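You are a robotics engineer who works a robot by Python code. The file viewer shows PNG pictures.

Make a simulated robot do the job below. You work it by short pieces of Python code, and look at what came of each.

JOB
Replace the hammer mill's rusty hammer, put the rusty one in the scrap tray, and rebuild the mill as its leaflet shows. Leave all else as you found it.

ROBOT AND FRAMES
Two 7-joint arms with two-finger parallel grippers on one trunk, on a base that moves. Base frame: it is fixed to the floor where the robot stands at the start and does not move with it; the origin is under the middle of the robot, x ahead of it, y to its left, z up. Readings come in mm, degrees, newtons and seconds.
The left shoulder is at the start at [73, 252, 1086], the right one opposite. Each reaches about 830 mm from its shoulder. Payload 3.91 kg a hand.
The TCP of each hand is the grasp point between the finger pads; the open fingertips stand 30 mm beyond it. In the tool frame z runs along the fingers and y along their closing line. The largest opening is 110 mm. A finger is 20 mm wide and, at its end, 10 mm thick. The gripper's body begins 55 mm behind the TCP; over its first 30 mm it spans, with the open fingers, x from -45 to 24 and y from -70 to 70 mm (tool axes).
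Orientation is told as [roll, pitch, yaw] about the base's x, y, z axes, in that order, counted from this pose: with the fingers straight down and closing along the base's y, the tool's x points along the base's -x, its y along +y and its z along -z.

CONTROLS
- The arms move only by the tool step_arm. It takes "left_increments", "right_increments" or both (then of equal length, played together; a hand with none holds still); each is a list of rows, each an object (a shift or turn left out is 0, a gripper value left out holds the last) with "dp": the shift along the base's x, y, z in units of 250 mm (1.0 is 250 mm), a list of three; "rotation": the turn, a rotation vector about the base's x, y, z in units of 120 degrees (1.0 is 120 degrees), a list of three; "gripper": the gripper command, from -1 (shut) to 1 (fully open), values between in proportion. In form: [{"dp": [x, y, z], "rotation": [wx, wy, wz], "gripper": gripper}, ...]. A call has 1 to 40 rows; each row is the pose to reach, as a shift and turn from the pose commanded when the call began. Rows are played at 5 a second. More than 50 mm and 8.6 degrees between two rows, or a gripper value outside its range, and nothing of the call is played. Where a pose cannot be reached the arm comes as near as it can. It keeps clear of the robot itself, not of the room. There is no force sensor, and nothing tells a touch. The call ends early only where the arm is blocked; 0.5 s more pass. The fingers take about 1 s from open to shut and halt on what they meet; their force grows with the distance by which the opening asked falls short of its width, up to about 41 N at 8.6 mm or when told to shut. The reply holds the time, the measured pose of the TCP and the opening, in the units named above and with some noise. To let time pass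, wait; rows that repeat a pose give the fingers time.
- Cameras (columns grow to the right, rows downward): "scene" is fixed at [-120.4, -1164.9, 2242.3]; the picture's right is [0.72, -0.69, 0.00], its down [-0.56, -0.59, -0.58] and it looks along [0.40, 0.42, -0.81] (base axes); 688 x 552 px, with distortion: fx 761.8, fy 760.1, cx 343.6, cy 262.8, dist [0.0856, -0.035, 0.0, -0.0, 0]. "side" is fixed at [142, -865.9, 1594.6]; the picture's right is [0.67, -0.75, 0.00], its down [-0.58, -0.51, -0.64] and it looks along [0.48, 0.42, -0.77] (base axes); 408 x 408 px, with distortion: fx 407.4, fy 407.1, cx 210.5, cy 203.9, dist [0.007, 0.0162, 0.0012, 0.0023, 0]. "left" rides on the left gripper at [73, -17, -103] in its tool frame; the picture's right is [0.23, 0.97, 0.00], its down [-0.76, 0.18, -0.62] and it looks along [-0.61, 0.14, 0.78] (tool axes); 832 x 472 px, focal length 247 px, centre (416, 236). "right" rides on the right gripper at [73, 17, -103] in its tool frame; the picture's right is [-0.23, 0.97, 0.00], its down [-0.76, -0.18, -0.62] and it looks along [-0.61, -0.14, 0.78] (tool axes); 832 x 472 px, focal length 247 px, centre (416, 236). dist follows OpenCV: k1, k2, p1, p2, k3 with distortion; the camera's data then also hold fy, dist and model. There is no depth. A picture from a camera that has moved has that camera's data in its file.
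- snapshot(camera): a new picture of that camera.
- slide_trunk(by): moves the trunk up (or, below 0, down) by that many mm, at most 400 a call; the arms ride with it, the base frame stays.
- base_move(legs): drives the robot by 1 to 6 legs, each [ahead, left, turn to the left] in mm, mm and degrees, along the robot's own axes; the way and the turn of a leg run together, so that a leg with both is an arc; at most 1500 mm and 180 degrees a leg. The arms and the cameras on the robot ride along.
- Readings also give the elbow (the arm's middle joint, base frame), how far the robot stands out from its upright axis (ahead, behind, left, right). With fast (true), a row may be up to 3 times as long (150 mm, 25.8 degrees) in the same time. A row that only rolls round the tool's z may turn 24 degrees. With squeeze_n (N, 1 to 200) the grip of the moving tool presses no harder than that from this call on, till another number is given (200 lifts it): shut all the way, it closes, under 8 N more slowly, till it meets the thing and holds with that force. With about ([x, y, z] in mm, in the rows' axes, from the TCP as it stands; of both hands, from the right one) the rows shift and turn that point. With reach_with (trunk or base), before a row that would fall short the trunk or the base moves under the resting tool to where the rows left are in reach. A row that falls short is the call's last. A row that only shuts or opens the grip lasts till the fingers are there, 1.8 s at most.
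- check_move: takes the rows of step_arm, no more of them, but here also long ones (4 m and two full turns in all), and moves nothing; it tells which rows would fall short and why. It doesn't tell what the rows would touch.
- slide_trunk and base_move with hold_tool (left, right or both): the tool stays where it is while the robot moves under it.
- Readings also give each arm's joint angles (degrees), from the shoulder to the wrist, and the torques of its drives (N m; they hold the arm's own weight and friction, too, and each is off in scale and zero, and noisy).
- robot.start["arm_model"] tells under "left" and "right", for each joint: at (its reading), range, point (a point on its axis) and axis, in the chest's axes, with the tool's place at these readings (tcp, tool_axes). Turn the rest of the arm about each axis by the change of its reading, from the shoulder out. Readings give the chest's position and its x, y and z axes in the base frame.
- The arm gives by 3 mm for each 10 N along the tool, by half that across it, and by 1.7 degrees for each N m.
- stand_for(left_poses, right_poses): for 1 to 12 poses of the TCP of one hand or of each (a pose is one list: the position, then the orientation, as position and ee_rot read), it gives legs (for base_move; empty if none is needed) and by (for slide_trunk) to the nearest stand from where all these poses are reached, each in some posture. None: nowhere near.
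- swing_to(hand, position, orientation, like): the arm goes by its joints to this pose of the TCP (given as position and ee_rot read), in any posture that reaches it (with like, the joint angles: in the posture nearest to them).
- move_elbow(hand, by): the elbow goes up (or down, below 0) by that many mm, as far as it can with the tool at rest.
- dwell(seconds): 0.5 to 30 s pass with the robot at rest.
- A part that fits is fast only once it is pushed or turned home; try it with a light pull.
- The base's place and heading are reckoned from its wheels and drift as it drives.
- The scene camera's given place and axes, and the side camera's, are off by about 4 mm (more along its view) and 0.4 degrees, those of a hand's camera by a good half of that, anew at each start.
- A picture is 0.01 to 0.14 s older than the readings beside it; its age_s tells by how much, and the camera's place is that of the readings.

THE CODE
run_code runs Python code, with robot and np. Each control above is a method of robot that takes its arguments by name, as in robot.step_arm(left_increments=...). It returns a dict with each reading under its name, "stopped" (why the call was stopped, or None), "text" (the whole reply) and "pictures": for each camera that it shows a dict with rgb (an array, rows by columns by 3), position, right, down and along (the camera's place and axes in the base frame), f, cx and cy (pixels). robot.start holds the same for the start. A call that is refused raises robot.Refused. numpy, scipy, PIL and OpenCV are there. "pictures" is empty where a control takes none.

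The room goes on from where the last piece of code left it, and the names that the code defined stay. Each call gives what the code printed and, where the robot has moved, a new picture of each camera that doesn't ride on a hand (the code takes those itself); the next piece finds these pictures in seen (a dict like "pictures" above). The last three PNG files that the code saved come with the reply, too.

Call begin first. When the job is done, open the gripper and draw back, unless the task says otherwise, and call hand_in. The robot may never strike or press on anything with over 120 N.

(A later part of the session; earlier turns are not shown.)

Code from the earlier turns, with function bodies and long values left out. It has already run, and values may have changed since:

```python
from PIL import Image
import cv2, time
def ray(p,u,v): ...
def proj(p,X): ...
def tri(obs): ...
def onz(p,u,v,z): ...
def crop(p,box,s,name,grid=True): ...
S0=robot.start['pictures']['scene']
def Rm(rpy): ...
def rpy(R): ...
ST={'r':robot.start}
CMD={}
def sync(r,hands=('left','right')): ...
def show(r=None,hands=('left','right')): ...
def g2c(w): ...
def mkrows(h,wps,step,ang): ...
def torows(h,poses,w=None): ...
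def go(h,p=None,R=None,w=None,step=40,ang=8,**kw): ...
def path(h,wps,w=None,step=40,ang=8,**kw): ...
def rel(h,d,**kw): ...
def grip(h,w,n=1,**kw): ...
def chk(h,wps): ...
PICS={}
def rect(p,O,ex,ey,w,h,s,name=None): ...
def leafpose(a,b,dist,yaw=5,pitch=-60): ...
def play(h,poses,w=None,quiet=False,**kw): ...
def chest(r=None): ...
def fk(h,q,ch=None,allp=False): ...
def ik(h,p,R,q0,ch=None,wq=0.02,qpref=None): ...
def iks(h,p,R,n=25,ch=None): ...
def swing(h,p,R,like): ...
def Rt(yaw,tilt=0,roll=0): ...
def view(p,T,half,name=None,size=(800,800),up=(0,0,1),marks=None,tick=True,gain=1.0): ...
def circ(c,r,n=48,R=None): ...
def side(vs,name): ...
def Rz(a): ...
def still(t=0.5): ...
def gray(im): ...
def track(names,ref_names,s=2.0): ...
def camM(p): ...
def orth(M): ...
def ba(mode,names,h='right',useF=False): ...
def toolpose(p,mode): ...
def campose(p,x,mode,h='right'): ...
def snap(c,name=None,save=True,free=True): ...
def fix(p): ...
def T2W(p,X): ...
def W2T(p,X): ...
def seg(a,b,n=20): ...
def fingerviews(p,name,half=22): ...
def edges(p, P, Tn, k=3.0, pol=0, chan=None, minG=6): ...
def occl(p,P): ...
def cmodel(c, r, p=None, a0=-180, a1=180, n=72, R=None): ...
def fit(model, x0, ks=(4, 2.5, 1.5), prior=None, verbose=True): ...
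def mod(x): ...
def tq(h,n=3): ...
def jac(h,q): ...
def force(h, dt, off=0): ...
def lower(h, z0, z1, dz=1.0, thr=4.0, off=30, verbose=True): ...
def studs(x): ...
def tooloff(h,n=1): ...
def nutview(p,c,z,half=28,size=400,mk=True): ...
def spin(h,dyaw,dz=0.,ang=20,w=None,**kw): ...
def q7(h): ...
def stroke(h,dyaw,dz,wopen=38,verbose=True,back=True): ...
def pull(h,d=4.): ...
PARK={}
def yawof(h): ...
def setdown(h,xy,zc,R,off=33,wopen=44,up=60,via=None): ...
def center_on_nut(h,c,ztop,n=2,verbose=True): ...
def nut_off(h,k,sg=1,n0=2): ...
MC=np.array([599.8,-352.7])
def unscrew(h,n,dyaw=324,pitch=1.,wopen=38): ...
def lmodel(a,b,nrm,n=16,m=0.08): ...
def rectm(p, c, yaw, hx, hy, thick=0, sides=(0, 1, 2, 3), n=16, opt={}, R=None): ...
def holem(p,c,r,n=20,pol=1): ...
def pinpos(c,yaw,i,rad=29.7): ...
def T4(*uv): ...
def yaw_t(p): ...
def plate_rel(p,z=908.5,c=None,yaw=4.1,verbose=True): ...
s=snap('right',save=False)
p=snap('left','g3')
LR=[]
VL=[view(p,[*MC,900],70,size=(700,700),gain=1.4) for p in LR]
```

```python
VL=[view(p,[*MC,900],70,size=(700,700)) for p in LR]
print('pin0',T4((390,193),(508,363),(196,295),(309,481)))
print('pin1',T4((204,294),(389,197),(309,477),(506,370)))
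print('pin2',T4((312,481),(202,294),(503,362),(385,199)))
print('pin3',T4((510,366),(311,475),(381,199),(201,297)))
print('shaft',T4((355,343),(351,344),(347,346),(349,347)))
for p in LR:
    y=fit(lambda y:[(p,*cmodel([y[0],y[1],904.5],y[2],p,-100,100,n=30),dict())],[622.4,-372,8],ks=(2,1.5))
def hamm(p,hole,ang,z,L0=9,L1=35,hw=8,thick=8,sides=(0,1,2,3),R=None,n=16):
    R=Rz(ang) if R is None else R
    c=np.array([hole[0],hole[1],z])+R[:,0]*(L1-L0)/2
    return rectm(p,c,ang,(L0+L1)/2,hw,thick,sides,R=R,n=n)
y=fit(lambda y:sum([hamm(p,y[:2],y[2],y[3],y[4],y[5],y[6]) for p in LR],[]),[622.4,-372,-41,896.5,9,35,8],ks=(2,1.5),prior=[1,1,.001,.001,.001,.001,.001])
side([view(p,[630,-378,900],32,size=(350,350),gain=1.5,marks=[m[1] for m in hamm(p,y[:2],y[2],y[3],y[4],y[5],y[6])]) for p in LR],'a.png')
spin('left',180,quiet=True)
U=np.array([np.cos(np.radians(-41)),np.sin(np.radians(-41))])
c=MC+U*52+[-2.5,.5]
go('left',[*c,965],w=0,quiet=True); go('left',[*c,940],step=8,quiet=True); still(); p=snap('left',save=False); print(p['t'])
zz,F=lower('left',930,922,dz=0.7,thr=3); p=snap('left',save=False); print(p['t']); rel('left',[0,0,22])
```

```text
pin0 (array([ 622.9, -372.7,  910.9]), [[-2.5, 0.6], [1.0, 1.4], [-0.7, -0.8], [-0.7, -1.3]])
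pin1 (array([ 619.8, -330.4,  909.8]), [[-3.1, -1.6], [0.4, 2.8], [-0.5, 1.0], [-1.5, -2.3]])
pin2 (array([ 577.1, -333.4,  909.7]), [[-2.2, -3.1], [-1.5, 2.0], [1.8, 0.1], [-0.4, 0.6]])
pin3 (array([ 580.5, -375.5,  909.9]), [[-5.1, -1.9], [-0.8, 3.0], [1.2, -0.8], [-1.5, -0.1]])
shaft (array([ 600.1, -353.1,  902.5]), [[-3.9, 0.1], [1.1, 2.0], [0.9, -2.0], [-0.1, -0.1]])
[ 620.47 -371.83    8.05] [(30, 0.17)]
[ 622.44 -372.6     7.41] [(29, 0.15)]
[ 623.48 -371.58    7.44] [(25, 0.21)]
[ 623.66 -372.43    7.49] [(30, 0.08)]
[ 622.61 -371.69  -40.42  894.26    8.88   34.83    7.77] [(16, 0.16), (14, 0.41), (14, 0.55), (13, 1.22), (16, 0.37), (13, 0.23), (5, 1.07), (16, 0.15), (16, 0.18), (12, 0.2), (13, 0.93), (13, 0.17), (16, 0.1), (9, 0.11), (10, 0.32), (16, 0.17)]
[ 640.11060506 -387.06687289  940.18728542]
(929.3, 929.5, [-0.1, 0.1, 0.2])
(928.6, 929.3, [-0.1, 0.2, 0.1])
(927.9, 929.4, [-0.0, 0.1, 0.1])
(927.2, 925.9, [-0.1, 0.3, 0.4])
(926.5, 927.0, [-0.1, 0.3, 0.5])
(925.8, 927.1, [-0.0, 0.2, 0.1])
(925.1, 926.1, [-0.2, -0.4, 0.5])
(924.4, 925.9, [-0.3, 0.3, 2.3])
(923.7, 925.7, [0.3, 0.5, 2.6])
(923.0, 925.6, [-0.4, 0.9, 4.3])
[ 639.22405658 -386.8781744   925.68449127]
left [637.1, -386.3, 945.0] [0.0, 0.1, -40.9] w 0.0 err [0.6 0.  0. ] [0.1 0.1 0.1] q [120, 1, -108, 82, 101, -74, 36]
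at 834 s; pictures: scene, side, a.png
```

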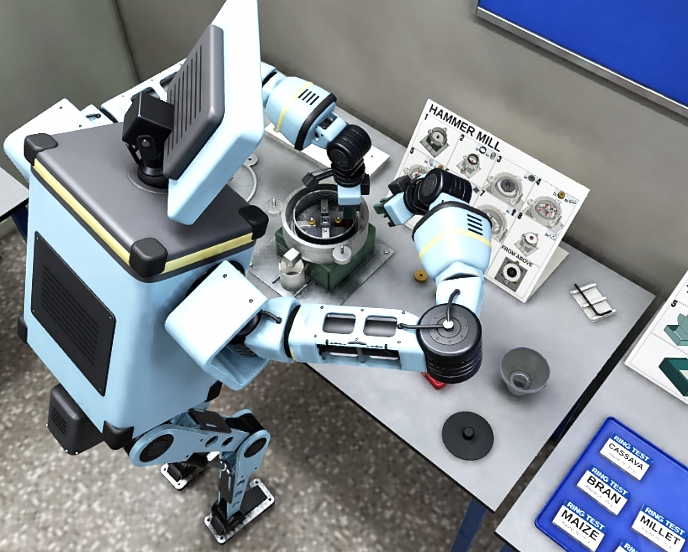

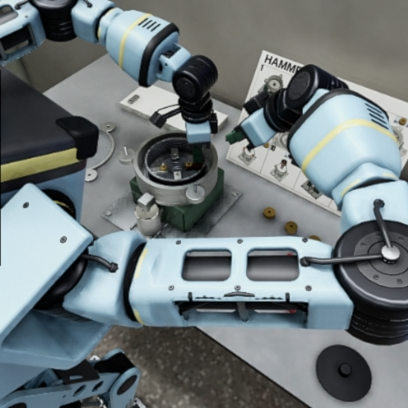

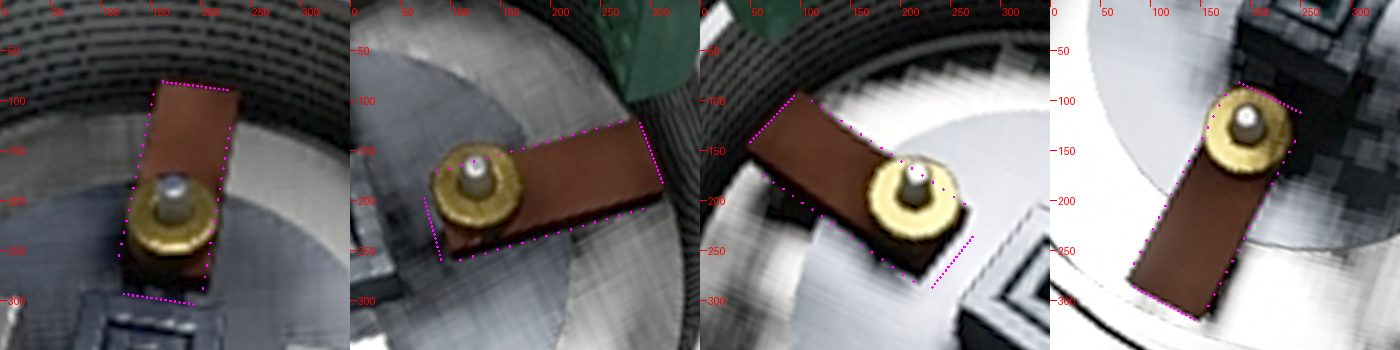

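```python
PIN=np.array([622.7,-372.3])
def spacer_fit(p,c,z,verbose=True,r=7.9):
    y=fit(lambda y:[(p,*cmodel([y[0],y[1],z],r,p,-115,115,n=36),dict(chan=(1,1,-1)))],c,ks=(3,2,1.5),verbose=verbose); return y
go('left',[PIN[0]-2.3,PIN[1]+.5,948],w=26,step=6,quiet=True)
still(); p=snap('left','sp0',False); y=spacer_fit(p,PIN,903.7); print((y-p['t'][:2]).round(2),p['t'])
V=view(p,[*p['t'][:2],903.7],20,'a.png',size=(600,600),gain=1.5,marks=[circ([*y,903.7],7.9,24),[*y,910],[*p['t'][:2],903.7]])
```

```text
[ 621.76 -371.4 ] [(23, 0.1)]
[-1.27  1.28] [ 623.02633878 -372.68087519  949.10372555]
at 836 s; pictures: scene, side, a.png
```

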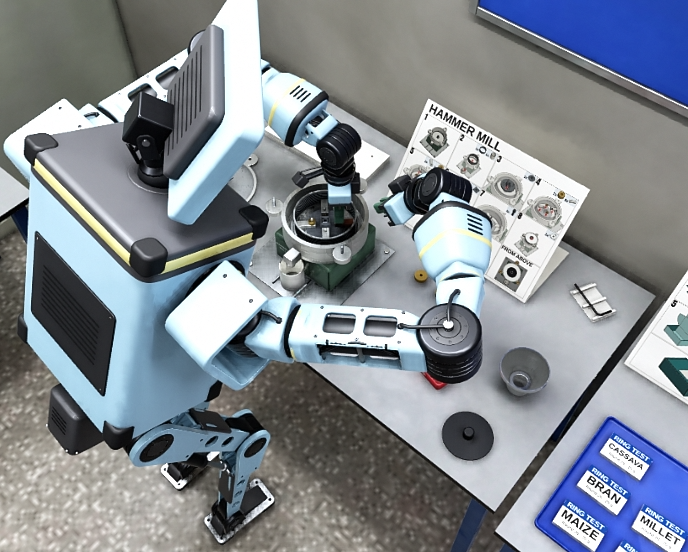

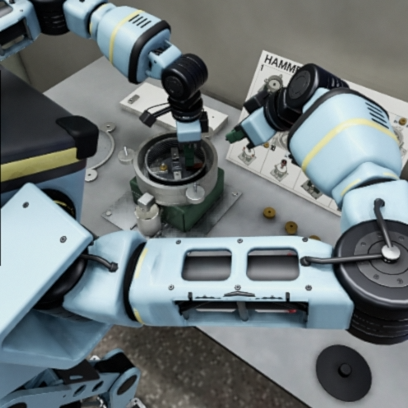

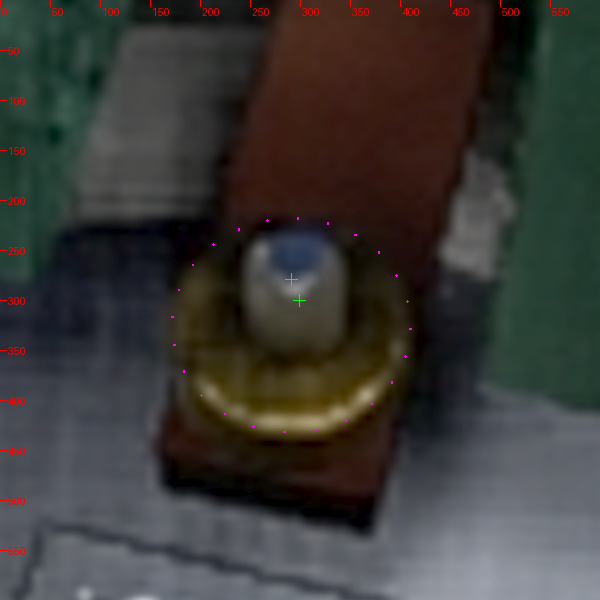

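```python
rel('left',[-0.3,0.3,926.2-CMD['left'][0][2]],step=4); still(); snap('left','sp1',False)
grip('left',0,squeeze_n=20); still(); snap('left','sp2',False); SP0=(CMD['left'][0].copy(),CMD['left'][1].copy())
for i in range(5):
    dz,F=pull('left',4); print(dz,F,ST['r']['left_width'])
    if F<-8: break
p=snap('left','sp3',False); s=snap('right',save=False)
vs=[view(PICS[n],T2W(PICS[n],[0,0,28])[0],22,size=(450,450),gain=1.8) for n in('sp1','sp2','sp3')]; side(vs,'a.png'); view(s,[*PIN,910],40,'b.png',size=(600,500),gain=1.6);
```

```text
left [621.7, -371.9, 926.9] [0.0, 0.2, -41.0] w 26.0 err [ 1.6 -0.4  0.7] [ 0.1  0.2 -0. ] q [119, 4, -109, 87, 98, -72, 40]
left [621.7, -371.9, 926.9] [0.1, 0.2, -41.0] w 15.1 err [ 1.6 -0.4  0.7] [ 0.2  0.1 -0. ] q [119, 4, -109, 87, 98, -72, 40]
4.1 0.6 15.1
5.5 0.1 15.1
2.5 -0.0 15.1
4.4 0.0 15.1
2.9 0.2 15.1
at 848 s; pictures: scene, side, a.png, b.png
```

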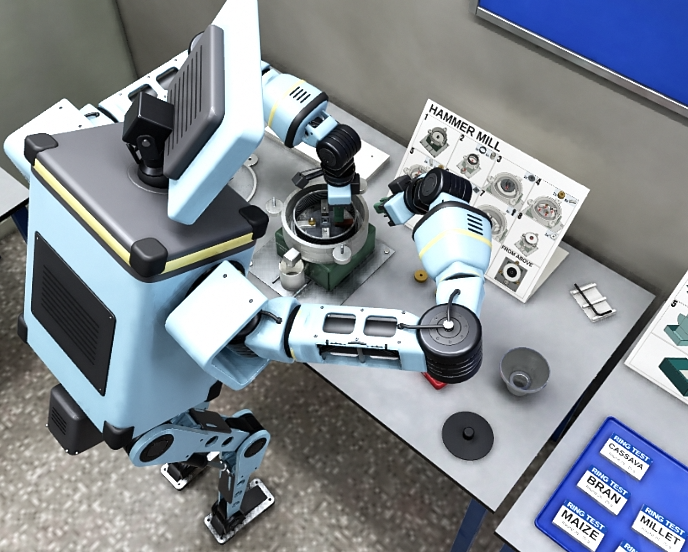

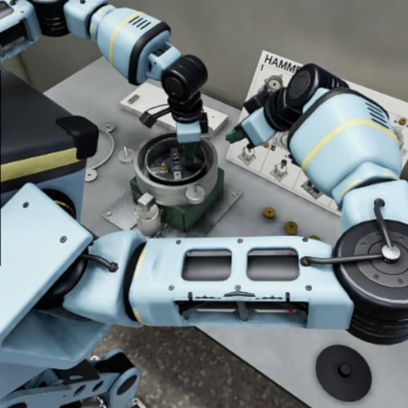

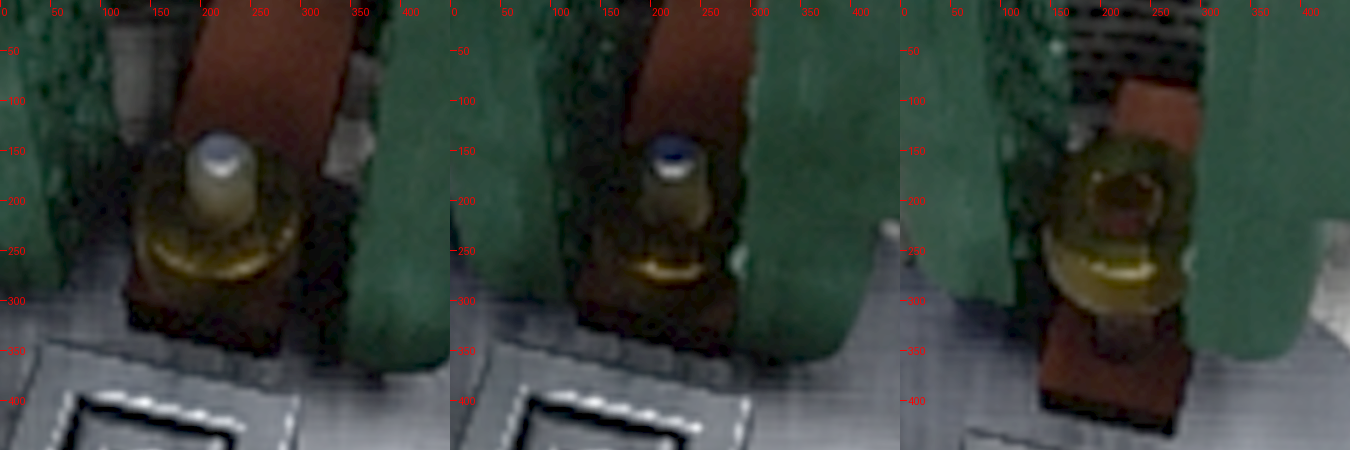

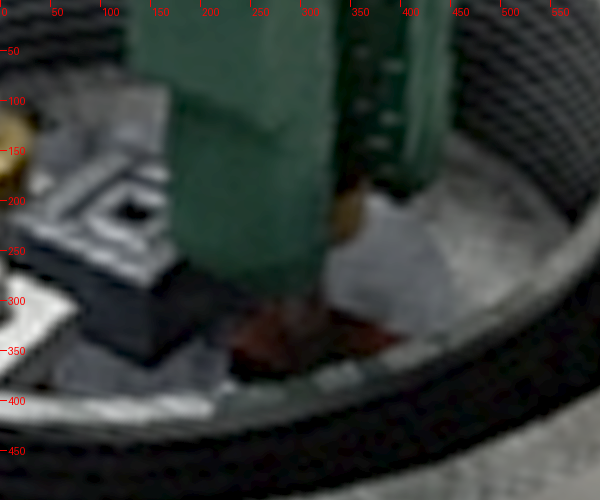

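```python
rel('left',[0,0,20],step=5,quiet=True); still(); p=snap('left','sp4',False); print(CMD['left'][0],p['t'])
view(p,T2W(p,[0,0,45])[0],25,'a.png',size=(600,600),gain=1.8)
path('left',[([*CMD['left'][0][:2],1015],None),([680,-130,1010],None),([680,-130,825],None)],step=20)
zz,F=lower('left',814,806,off=30,thr=3)
go('left',[680,-130,zz+1.2],quiet=True); snap('left','sppark_held',False); PARK['spacer']=(CMD['left'][0].copy(),CMD['left'][1].copy()); grip('left',28,quiet=True); snap('left','sppark_open',False)
rel('left',[0,0,40],step=8,quiet=True); snap('left','g3');
```

```text
[ 620.1 -371.5  966.2] [ 622.59579011 -371.72894001  966.63244807]
left [680.6, -132.1, 825.7] [0.0, 0.2, -41.0] w 15.1 err [ 0.6 -2.1  0.7] [ 0.1  0.2 -0. ] q [109, 34, -115, 89, 88, -63, 15]
(813.0, 813.5, [-0.3, 0.3, 0.2])
(812.0, 812.3, [-0.2, 0.3, 0.2])
(811.0, 812.3, [0.0, -0.1, -0.1])
(810.0, 811.5, [-0.2, 0.2, 0.3])
(809.0, 811.2, [0.0, 0.3, 1.8])
(808.0, 811.2, [-0.7, 0.9, 4.7])
at 866 s; pictures: scene, side, a.png, g3.png
```

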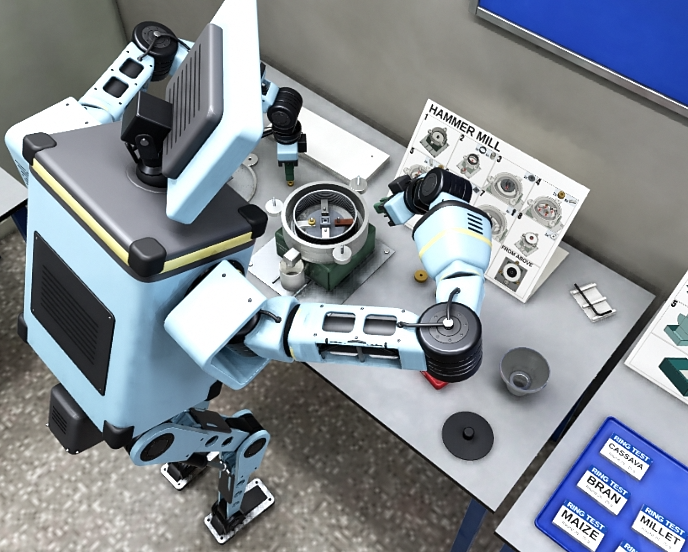

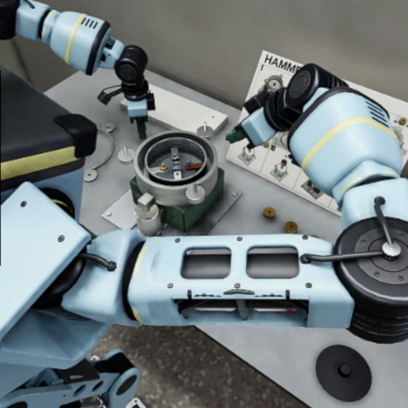

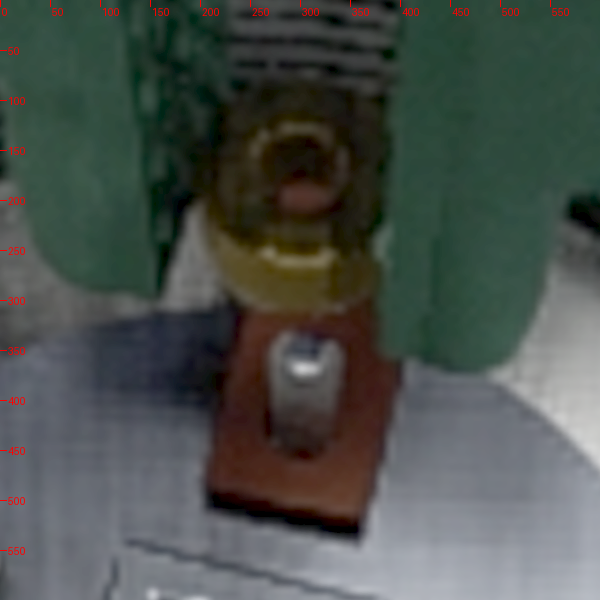

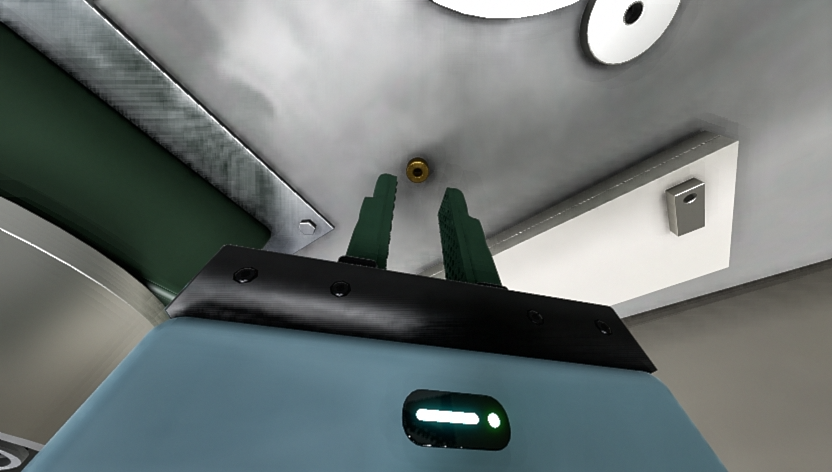

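```python
c=PIN+U*8+[-2.3,.6]
path('left',[([680,-130,1010],None),([*c,1010],None),([*c,945],None)],w=28,step=20,quiet=True); still()
p=snap('left','rh0',False)
y=fit(lambda y:hamm(p,y[:2],y[2],896,y[3],y[4],y[5],thick=7),[*PIN,-41,9,35,8],ks=(2.5,1.5),prior=[.5,.5,.001,.001,.001,.001]); print(p['t'],W2T(p,[*y[:2],896]).round(2))
view(p,[*p['t'][:2],896],30,'a.png',size=(700,700),gain=1.8,marks=[m[1] for m in hamm(p,y[:2],y[2],896,y[3],y[4],y[5],thick=7)]+[[*PIN,911.5],circ([*PIN,896],3.2,16)]);
```

```text
[ 623.1  -371.75  -40.4     8.97    4.29    7.93] [(6, 0.17), (16, 0.14), (16, 0.06), (16, 0.07)]
[ 629.06460954 -377.29853467  946.83070478] [[ 8.07  0.18 50.84]]
at 872 s; pictures: scene, side, a.png
```

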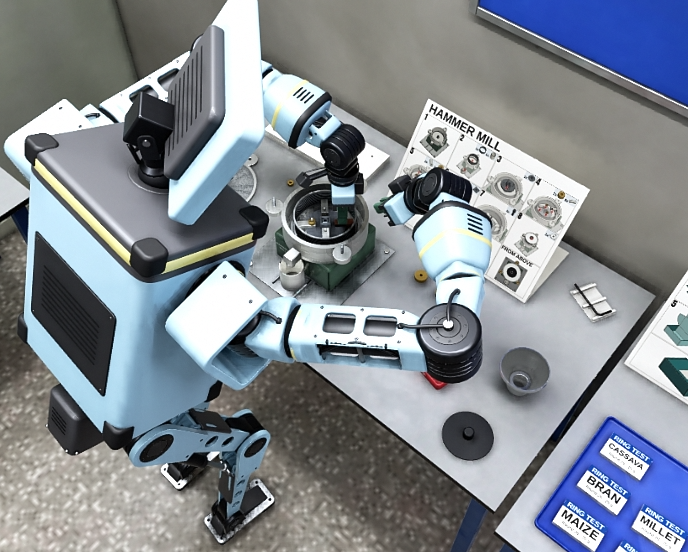

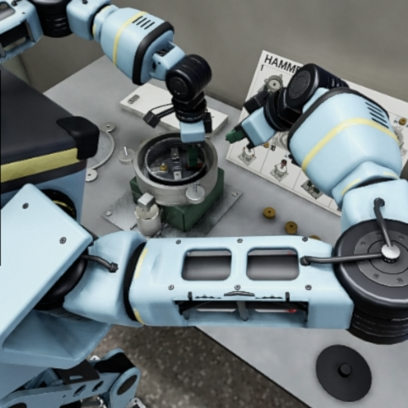

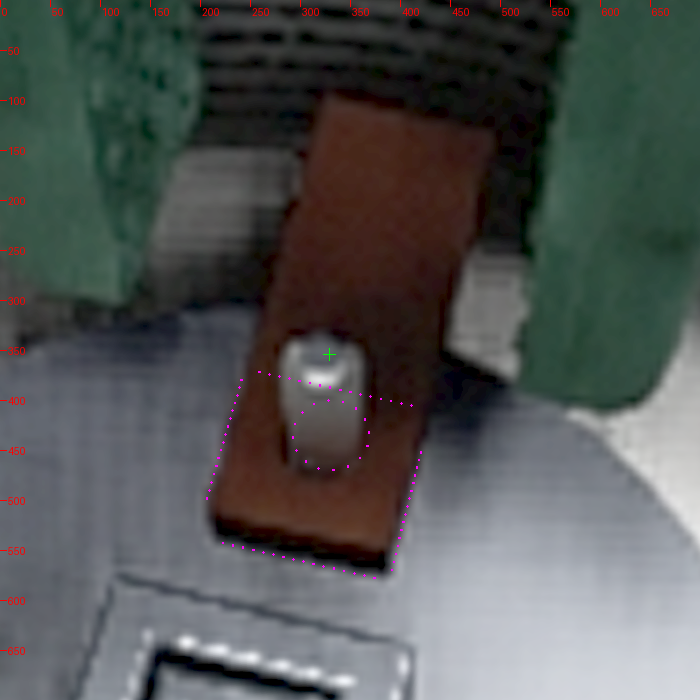

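```python
rel('left',[0.1,0.1,919.5-CMD['left'][0][2]],step=4); still(); snap('left','rh1',False)
grip('left',0,squeeze_n=25); still(); p=snap('left','rh2',False); HM0=(CMD['left'][0].copy(),CMD['left'][1].copy()); print(p['t'])
for i in range(7):
    dz,F=pull('left',4); print(dz,F,ST['r']['left_width'])
    if F<-8: raise RuntimeError('stuck')
p=snap('left','rh3',False); print(CMD['left'][0],p['t'])
rel('left',[0,0,22],step=5,quiet=True); still(); p=snap('left','rh4',False); print(CMD['left'][0],p['t'])
vs=[view(PICS[n],T2W(PICS[n],[8,0,32])[0],25,size=(450,550),gain=1.8) for n in('rh2','rh3','rh4')]; side(vs,'a.png')
```

```text
left [627.6, -378.0, 919.9] [0.0, 0.2, -41.0] w 28.1 err [ 1.1 -1.2  0.4] [ 0.1  0.2 -0. ] q [118, 3, -110, 85, 98, -72, 38]
left [627.8, -377.9, 920.2] [0.1, 0.2, -41.0] w 15.4 err [ 1.3 -1.1  0.7] [ 0.2  0.1 -0. ] q [118, 3, -110, 85, 98, -72, 38]
[ 628.86024033 -377.86341057  920.49910767]
4.6 -0.1 15.4
2.8 0.4 15.4
4.1 0.6 15.4
3.9 -0.2 15.4
3.5 -0.2 15.4
4.5 -0.2 15.4
4.1 -0.3 15.4
[ 626.53767664 -376.84847223  947.5       ] [ 629.23066485 -377.77690053  947.7845964 ]
[ 626.53767664 -376.84847223  969.5       ] [ 629.22468697 -377.33886859  969.03646209]
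at 890 s; pictures: scene, side, a.png
```

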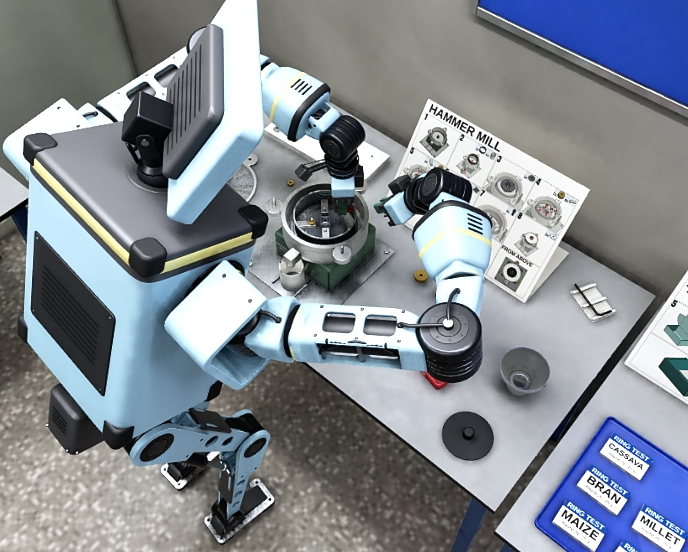

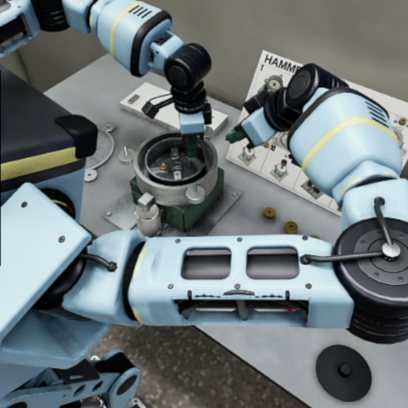

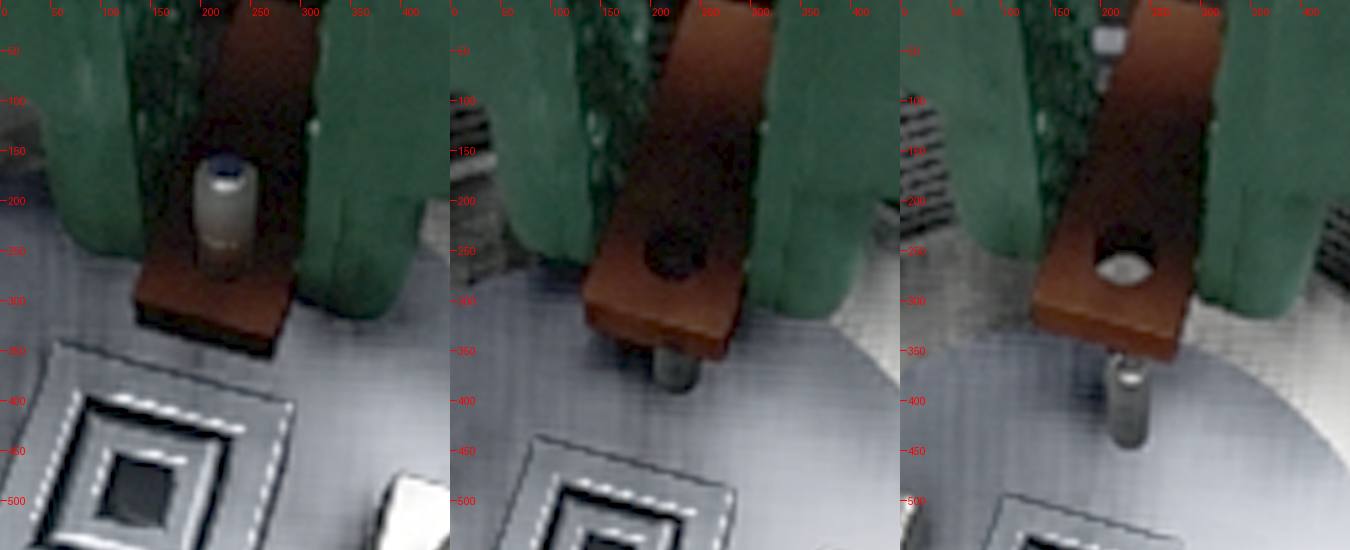

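```python
print([onz(S0,u,v,803).tolist() for u,v in((401,346),(435,321),(472,362),(438,383))])
rel('left',[0,0,70],step=15,quiet=True)
go('right',[540,-780,1130],Rt(60,0),step=25)
r=robot.base_move(legs=[[0,-220,0]]); sync(r); print(r['stopped'],r['robot x, y, heading']); show()
chk('left',[([575,-720,1000],Rt(-60,0)),([575,-720,815],None)]);
```

```text
[[531.8, -659.1, 803.0], [631.6, -667.0, 803.0], [613.0, -789.4, 803.0], [524.1, -773.2, 803.0]]
right [540.1, -776.0, 1130.2] [0.0, 0.1, 59.9] w 8.5 err [0.1 4.  0.2] [-0.1  0.1 -0.1] q [148, 81, -103, 113, 104, -108, -27]
None [162.1, -549.8, -0.2]
left [626.4, -594.0, 1039.2] [0.1, 0.1, -41.2] w 15.4 q [128.9, 4.6, -102.3, 85.3, 107.6, -81.0, 36.6]
right [537.4, -994.1, 1129.5] [-0.4, 0.1, 59.8] w 8.5 q [147.7, 81.3, -103.4, 113.1, 103.4, -107.7, -26.8]
every row is in reach
at 897 s; pictures: scene, side
```

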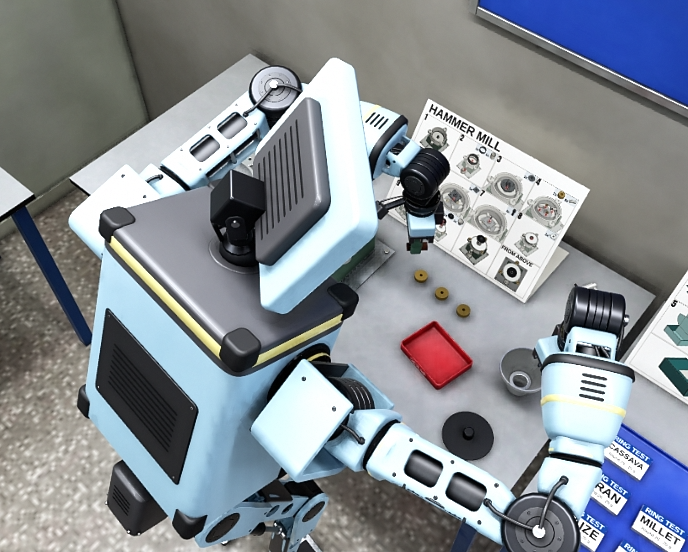

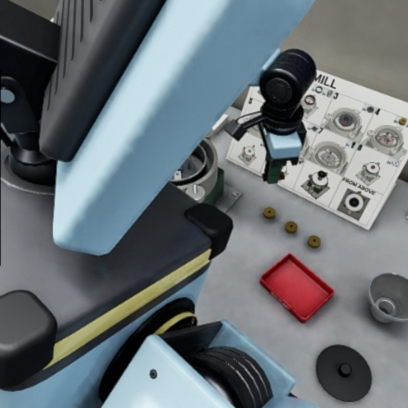

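```python
path('left',[([573,-718,1000],Rt(-90,0)),([573,-718,880],None)],step=20); still(); p=snap('left','g3')
print(ST['r']['left_elbow'])
q,e=ik('left',np.array([573,-718,812.]),CMD['left'][1],ST['r']['left_joint angles']); P=fk('left',q,None,True)[2]; print(q.round(),P[3].round(),P[5].round())
fa=seg(P[3],P[5],30); print('forearm axis to mill top', min(np.hypot(max(0,np.hypot(*(a[:2]-MC))-137),a[2]-956) for a in fa))
```

```text
left [572.6, -717.6, 879.0] [0.0, -0.1, -90.0] w 15.4 err [-0.4  0.4 -1. ] [-0.1 -0.  -0. ] q [100, -16, -96, 68, 80, -83, -5]
[515.6, -416.7, 1112.0]
[  94.  -17. -101.   61.   77.  -77.   -8.] [ 503. -427. 1077.] [ 573. -718. 1002.]
forearm axis to mill top 106.66721068404695
at 901 s; pictures: scene, side, g3.png
```

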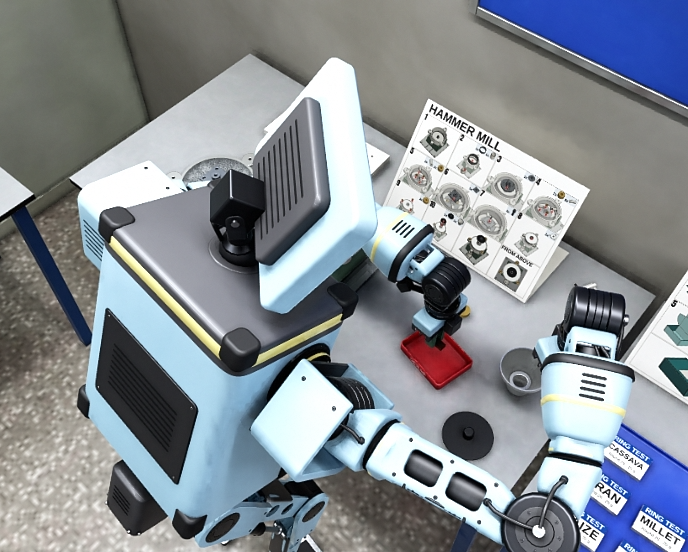

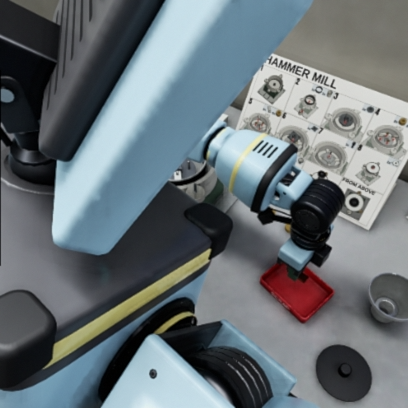

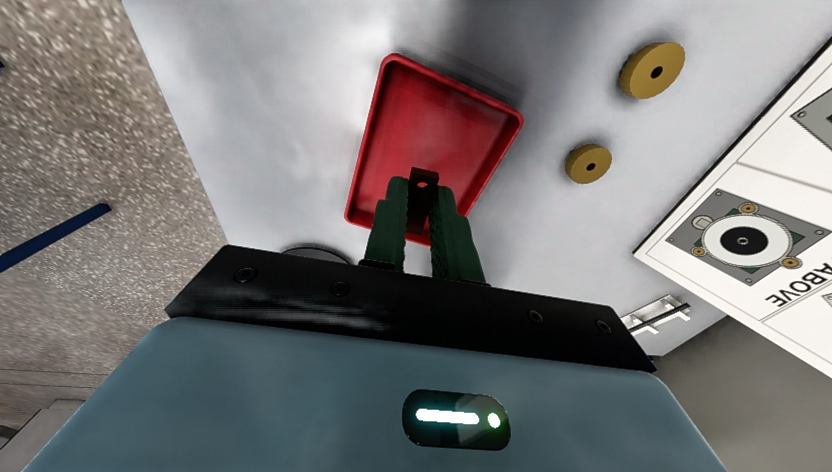

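```python
go('left',[573,-718,835],step=12,quiet=True)
zz,F=lower('left',820,808,off=31,thr=3)
go('left',[573,-718,zz+1.2],quiet=True); grip('left',32,quiet=True); rel('left',[0,0,70],step=12); snap('left','g3')
go('left',[600,-640,1050],Rt(-40,0),step=25)
```

```text
(819.0, 817.5, [-0.1, 0.1, 0.0])
(818.0, 817.8, [0.1, 0.3, 0.2])
(817.0, 816.9, [-0.2, 0.3, 0.4])
(816.0, 815.7, [0.2, 0.1, 0.3])
(815.0, 815.7, [0.0, 0.7, 2.6])
(814.0, 815.7, [-0.2, 1.0, 4.6])
left [573.2, -717.9, 885.5] [0.0, -0.1, -90.0] w 32.3 err [0.2 0.1 0.3] [-0.1 -0.  -0. ] q [101, -15, -96, 69, 81, -83, -4]
left [598.9, -642.1, 1050.2] [0.1, -0.2, -39.8] w 32.3 err [-1.1 -2.1  0.2] [-0.1 -0.2  0.2] q [115, -2, -83, 83, 92, -97, 45]
at 915 s; pictures: scene, side, g3.png
```

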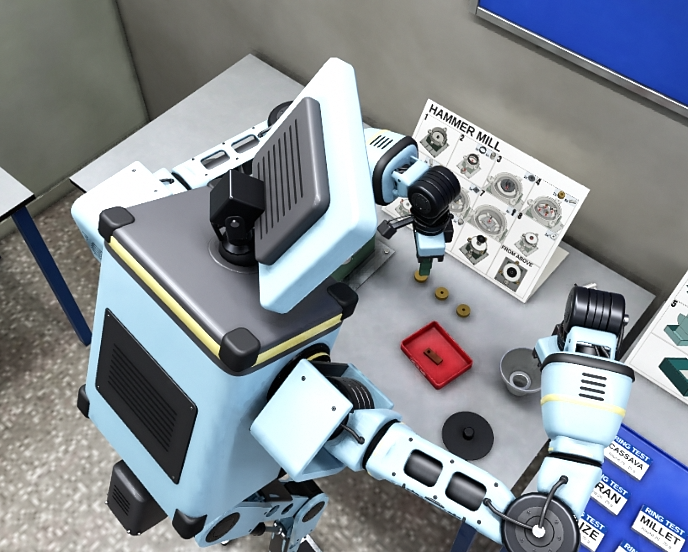

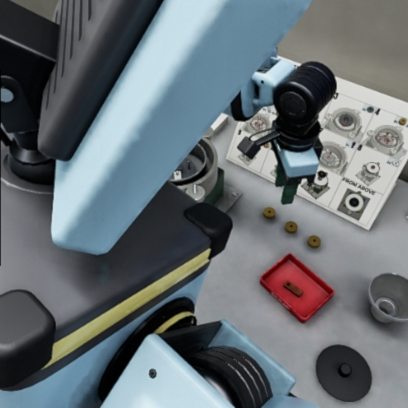

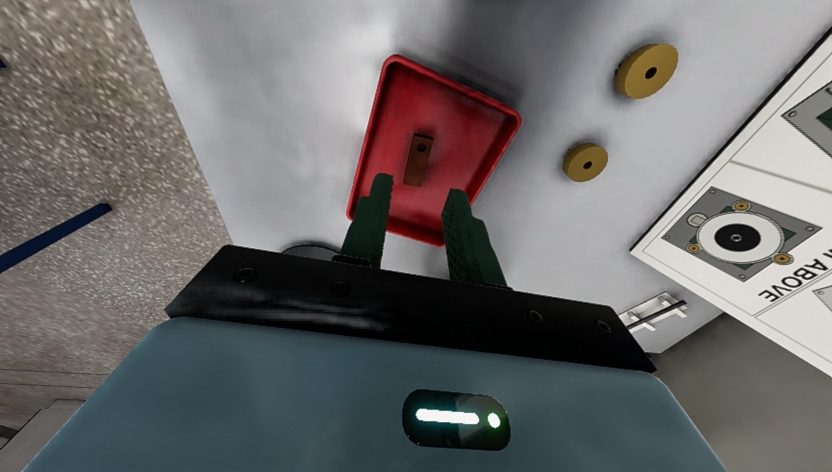

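```python
r=robot.base_move(legs=[[0,217,0]]); sync(r); print(r['stopped'],r['robot x, y, heading']); show()
path('left',[([620,-200,1050],Rt(-10,0)),([779,23,960],Rt(9,0)),([779,23,870],None)],w=34,step=30); still(); a=snap('left','nh0',False)
spin('left',-90,quiet=True); still(); b=snap('left','nh1',False); spin('left',90,quiet=True); still(); c_=snap('left','nh2',False)
def mod(y): return sum([hamm(p,y[:2],y[2],y[3],y[4],y[5],y[6],thick=y[7])+[holem(p,[y[0],y[1],y[3]],y[8],pol=0)] for p in (a,b,c_)],[])
y=fit(mod,[771.5,22.1,9,810,9,35,8,7,3.5],ks=(4,2.5,1.5),prior=[.01,.01,.001,.1,.1,.1,.1,.5,.1])
side([view(p,[783,24,808],30,size=(450,450),marks=[m[1] for m in mod(y) if m[0] is p]) for p in (a,b,c_)],'a.png')
```

```text
None [162.0, -336.2, -0.6]
left [599.8, -428.9, 1048.6] [0.0, -0.1, -40.2] w 32.3 q [115.3, -1.7, -83.4, 82.8, 92.2, -96.9, 45.2]
right [535.6, -782.1, 1129.9] [-0.2, 0.0, 59.6] w 8.5 q [147.5, 81.3, -103.5, 113.1, 103.3, -107.6, -26.8]
left [780.2, 25.9, 872.0] [-0.1, 0.0, 9.0] w 34.6 err [1.2 2.9 2. ] [-0.1 -0.  -0. ] q [98, 39, -87, 58, 84, -80, 29]
[772.8   22.31   8.02 807.8    9.88  32.12   8.24  -0.14   2.22] [(15, 1.23), (16, 0.67), (14, 0.14), (6, 0.61), (16, 0.34), (12, 0.14), (16, 0.39), (7, 0.86), (2, 0.42), (13, 1.07), (13, 0.18), (15, 0.22), (12, 0.17), (2, 0.08), (13, 0.38)]
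at 927 s; pictures: scene, side, a.png
```

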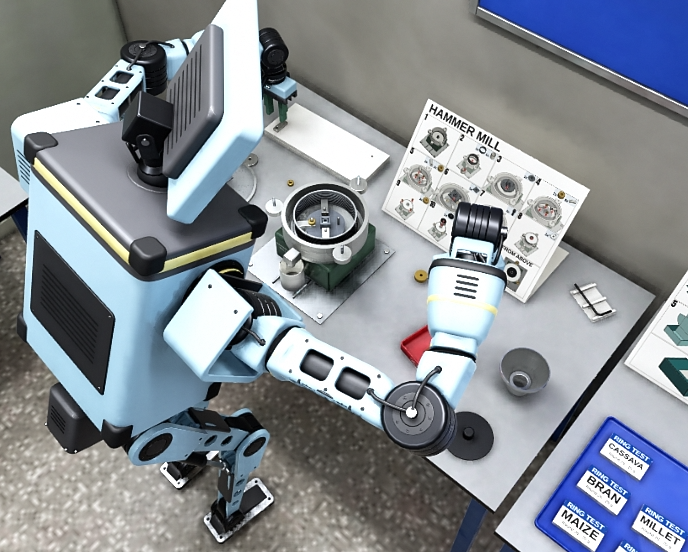

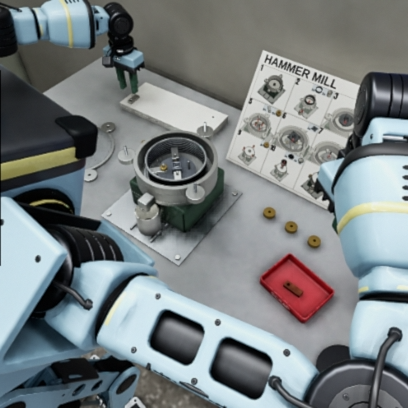

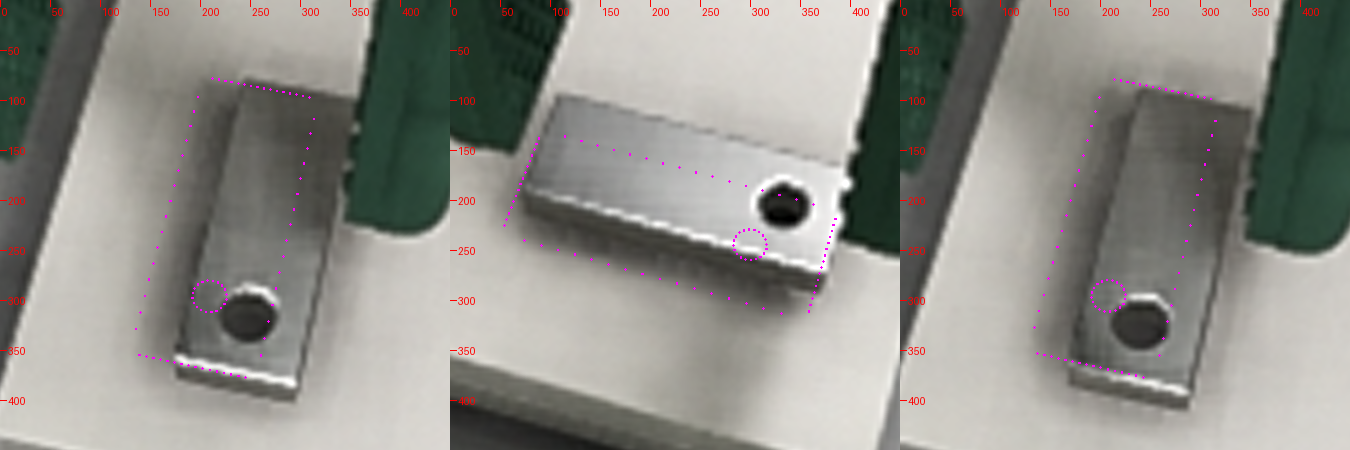

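```python
VN=[view(p,[783,24,808],30,size=(450,450)) for p in (a,b,c_)]
h0,e=tri([(VN[0],249,313),(VN[1],333,202),(VN[2],240,321)]); print(h0,e)
def mod(y): return sum([hamm(p,y[:2],y[2],y[3],y[4],y[5],y[6],thick=y[7])+[holem(p,[y[0],y[1],y[3]],y[8],pol=1)] for p in (a,b,c_)],[])
y=fit(mod,[*h0[:2],8,h0[2],8,35,8,7,3.5],ks=(3,2,1.5),prior=[.01,.01,.001,.1,.1,.1,.1,.5,.1]); NH=y
side([view(p,[783,20,808],30,size=(450,450),marks=[m[1] for m in mod(y) if m[0] is p]) for p in (a,b,c_)],'a.png')
print('board',tri([(a,*proj(a,[745.8,48.2,803])[0]),(b,*proj(b,[745.8,48.2,803])[0])]))
```

```text
[770.6  16.5 811.3] [[-3.0, 3.3], [1.5, 1.7], [4.6, -5.1]]
[770.76  16.31   7.92 810.38   7.61  34.52   7.9    0.53   3.3 ] [(15, 0.23), (16, 0.39), (16, 0.1), (8, 0.65), (20, 0.24), (7, 0.21), (16, 0.09), (3, 0.07), (16, 0.43), (20, 0.09), (11, 1.28), (15, 0.25), (8, 0.3), (7, 0.07), (14, 1.0)]
board (array([745.8,  48.2, 803. ]), [[-0.0, -0.0], [0.0, -0.0]])
at 927 s; pictures: a.png
```

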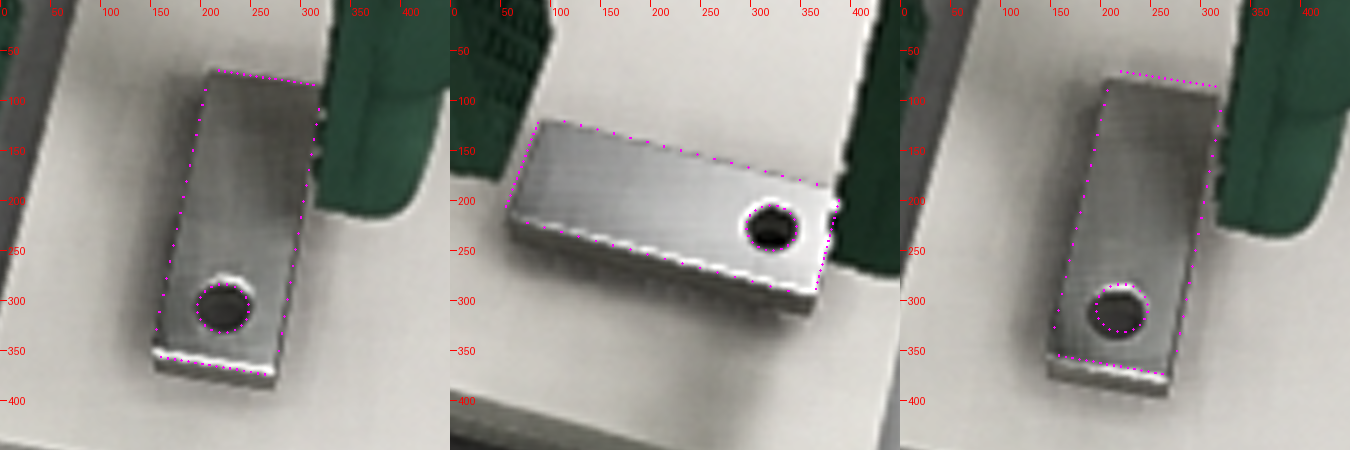

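```python
def hamfit(p,y0,z,verbose=True,ks=(3,2,1.5)):
    return fit(lambda y:hamm(p,y[:2],y[2],z,7.7,34.5,7.9,thick=0.5)+[holem(p,[y[0],y[1],z],3.3,pol=1)],y0,ks=ks,verbose=verbose)
d=Rz(NH[2])[:2,0]; c=NH[:2]+8*d
go('left',[c[0]-1,c[1]-1.5,848],Rt(NH[2],0),w=28,step=8,quiet=True); y=NH[:3]
for i in range(3):
    still(); p=snap('left',save=False); y=hamfit(p,y,810.4); e=y[:2]+8*d-p['t'][:2]; print('e',e.round(2),'dyaw',round(y[2]-yaw_t(p),2),'tz',p['t'][2].round(1))
    if np.linalg.norm(e)<0.5: break
    rel('left',[e[0]*.75,e[1]*.75,0],quiet=True)
rel('left',[0,0,834-CMD['left'][0][2]],step=3); still(); p=snap('left',save=False); print(p['t'])
grip('left',0,squeeze_n=25); still(); p=snap('left','nh3',False); print(p['t'])
rel('left',[0,0,30],step=5); still(); p=snap('left','nh4',False)
vs=[view(PICS[n],T2W(PICS[n],[8,0,24.5])[0],20,size=(450,550),gain=1.5,up=-PICS[n]['Rt'][:,2],marks=[T2W(PICS[n],circ([8,0,24.5],3.6,16))]) for n in('rh4','nh3','nh4')]; side(vs,'a.png')
```

```text
[770.03  15.09   8.44] [(16, 0.09), (14, 0.26), (12, 0.06), (16, 0.82), (20, 0.21)]
e [-0.18  0.06] dyaw 0.27 tz 849.0
left [777.9, 17.4, 834.1] [0.2, 0.1, 8.1] w 28.1 err [0.2 1.5 0.1] [0.2 0.1 0.2] q [96, 37, -87, 56, 83, -77, 28]
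[778.20412897  17.01939596 834.37867527]
left [777.8, 17.4, 834.3] [0.2, 0.1, 8.1] w 15.2 err [0.1 1.5 0.3] [0.2 0.1 0.2] q [96, 37, -87, 56, 82, -77, 28]
[778.21658024  17.12958192 834.48982232]
left [776.6, 17.6, 864.4] [0.2, 0.1, 8.0] w 15.2 err [-1.1  1.7  0.4] [0.2 0.1 0.1] q [98, 39, -86, 60, 83, -80, 30]
at 934 s; pictures: scene, side, a.png
```

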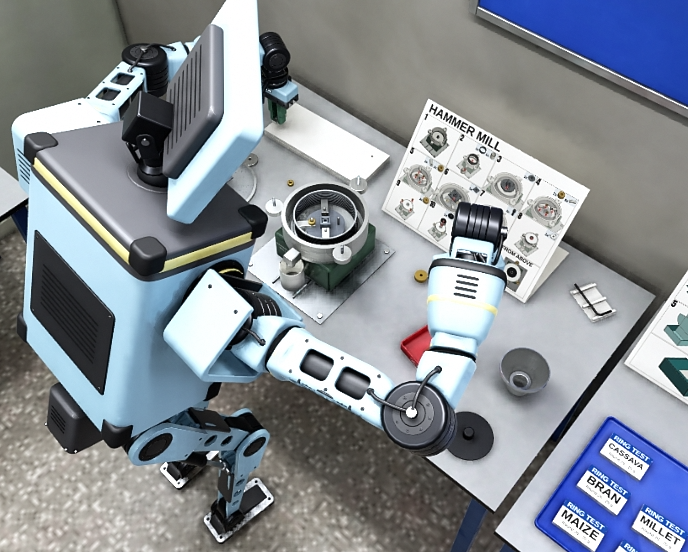

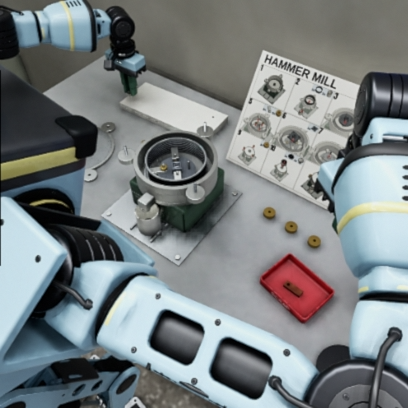

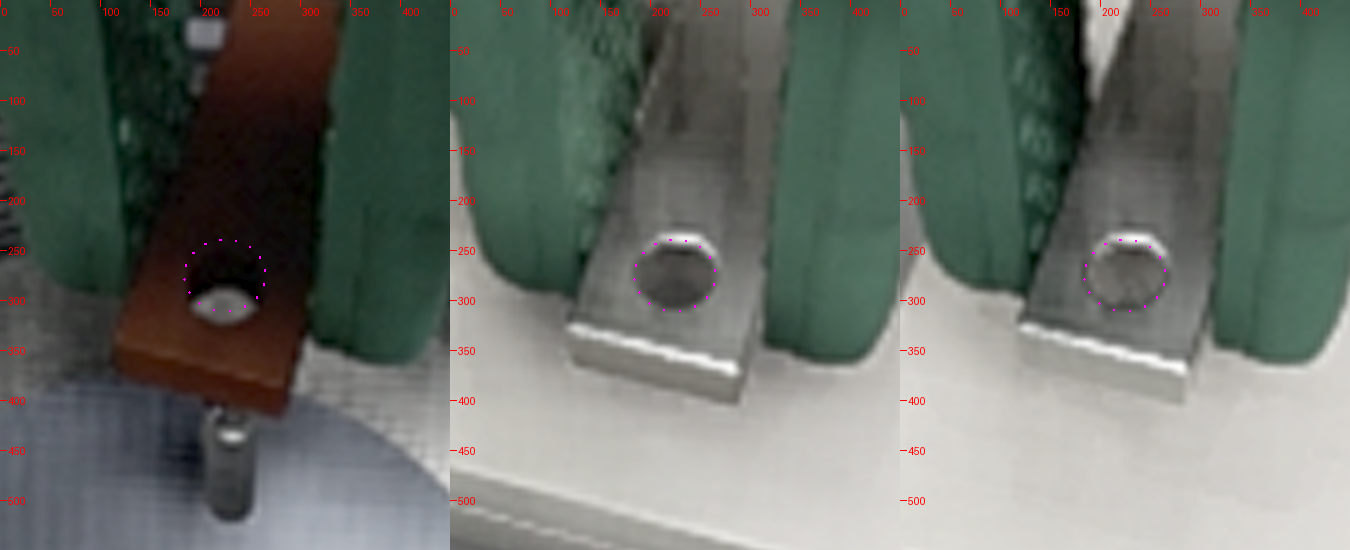

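```python
def ortho(p,c,z,half,s=8.,yaw=0):
    R=Rz(yaw); O=np.array([c[0],c[1],z])+R[:,0]*(-half)+R[:,1]*half
    return rect(p,O,R[:,0],-R[:,1],2*half+1/s,2*half+1/s,s)
def match(pref,cref,p,c0,z,half,sr=4,s=8.,z2=None,mask=None,dyaw=0):
    t=gray(ortho(pref,cref,z,half,s)); w=gray(ortho(p,c0,z if z2 is None else z2,half+sr,s,dyaw))
    hp=lambda g:cv2.GaussianBlur(g,(0,0),s*.25)-cv2.GaussianBlur(g,(0,0),s*2.)
    t=hp(t); w=hp(w)
    M=cv2.matchTemplate(w,t,cv2.TM_CCOEFF_NORMED); j,i=np.unravel_index(M.argmax(),M.shape)
    if not(0<i<M.shape[1]-1 and 0<j<M.shape[0]-1): return np.array(c0,float),0.
    dx=.5*(M[j,i-1]-M[j,i+1])/(M[j,i-1]-2*M[j,i]+M[j,i+1]); dy=.5*(M[j-1,i]-M[j+1,i])/(M[j-1,i]-2*M[j,i]+M[j+1,i])
    return np.array(c0[:2],float)+Rz(dyaw)[:2,:2]@np.array([(i+dx)/s-sr,-((j+dy)/s-sr)]),round(float(M.max()),2)
path('left',[([779,17,1000],None),([640,-300,1020],Rt(-41,0)),([598,-355,1010],None),([598,-355,985],None)],step=25); NR=[]
for i,dd in enumerate((0,-180,90)):
    if dd: spin('left',dd,quiet=True)
    still(); NR.append(snap('left',f'nr{i}',False))
spin('left',90,quiet=True)
for p,ref in zip(NR,(LR[0],LR[3],LR[2])): print(match(ref,[600.1,-353.1],p,[600,-355],902.5,13,sr=8))
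VN=[view(p,[600,-355,902],48,size=(460,460),gain=1.4) for p in NR]; side(VN,'a.png')
Image.fromarray(np.hstack([ortho(PICS[n],[600.1,-353.1],902.5,20,8,-40.8) for n in('rh2','rh3','rh4','lr0')])).save('b.png')
```

```text
left [598.6, -355.6, 986.1] [0.0, 0.0, -41.1] w 15.2 err [ 0.6 -0.6  1.1] [ 0.   0.  -0.1] q [108, 11, -86, 97, 86, -93, 45]
(array([ 598.85577816, -357.7446924 ]), 0.74)
(array([ 599.54255529, -358.36723331]), 0.7)
(array([ 598.89080298, -358.20006297]), 0.67)
at 947 s; pictures: scene, side, a.png, b.png
```

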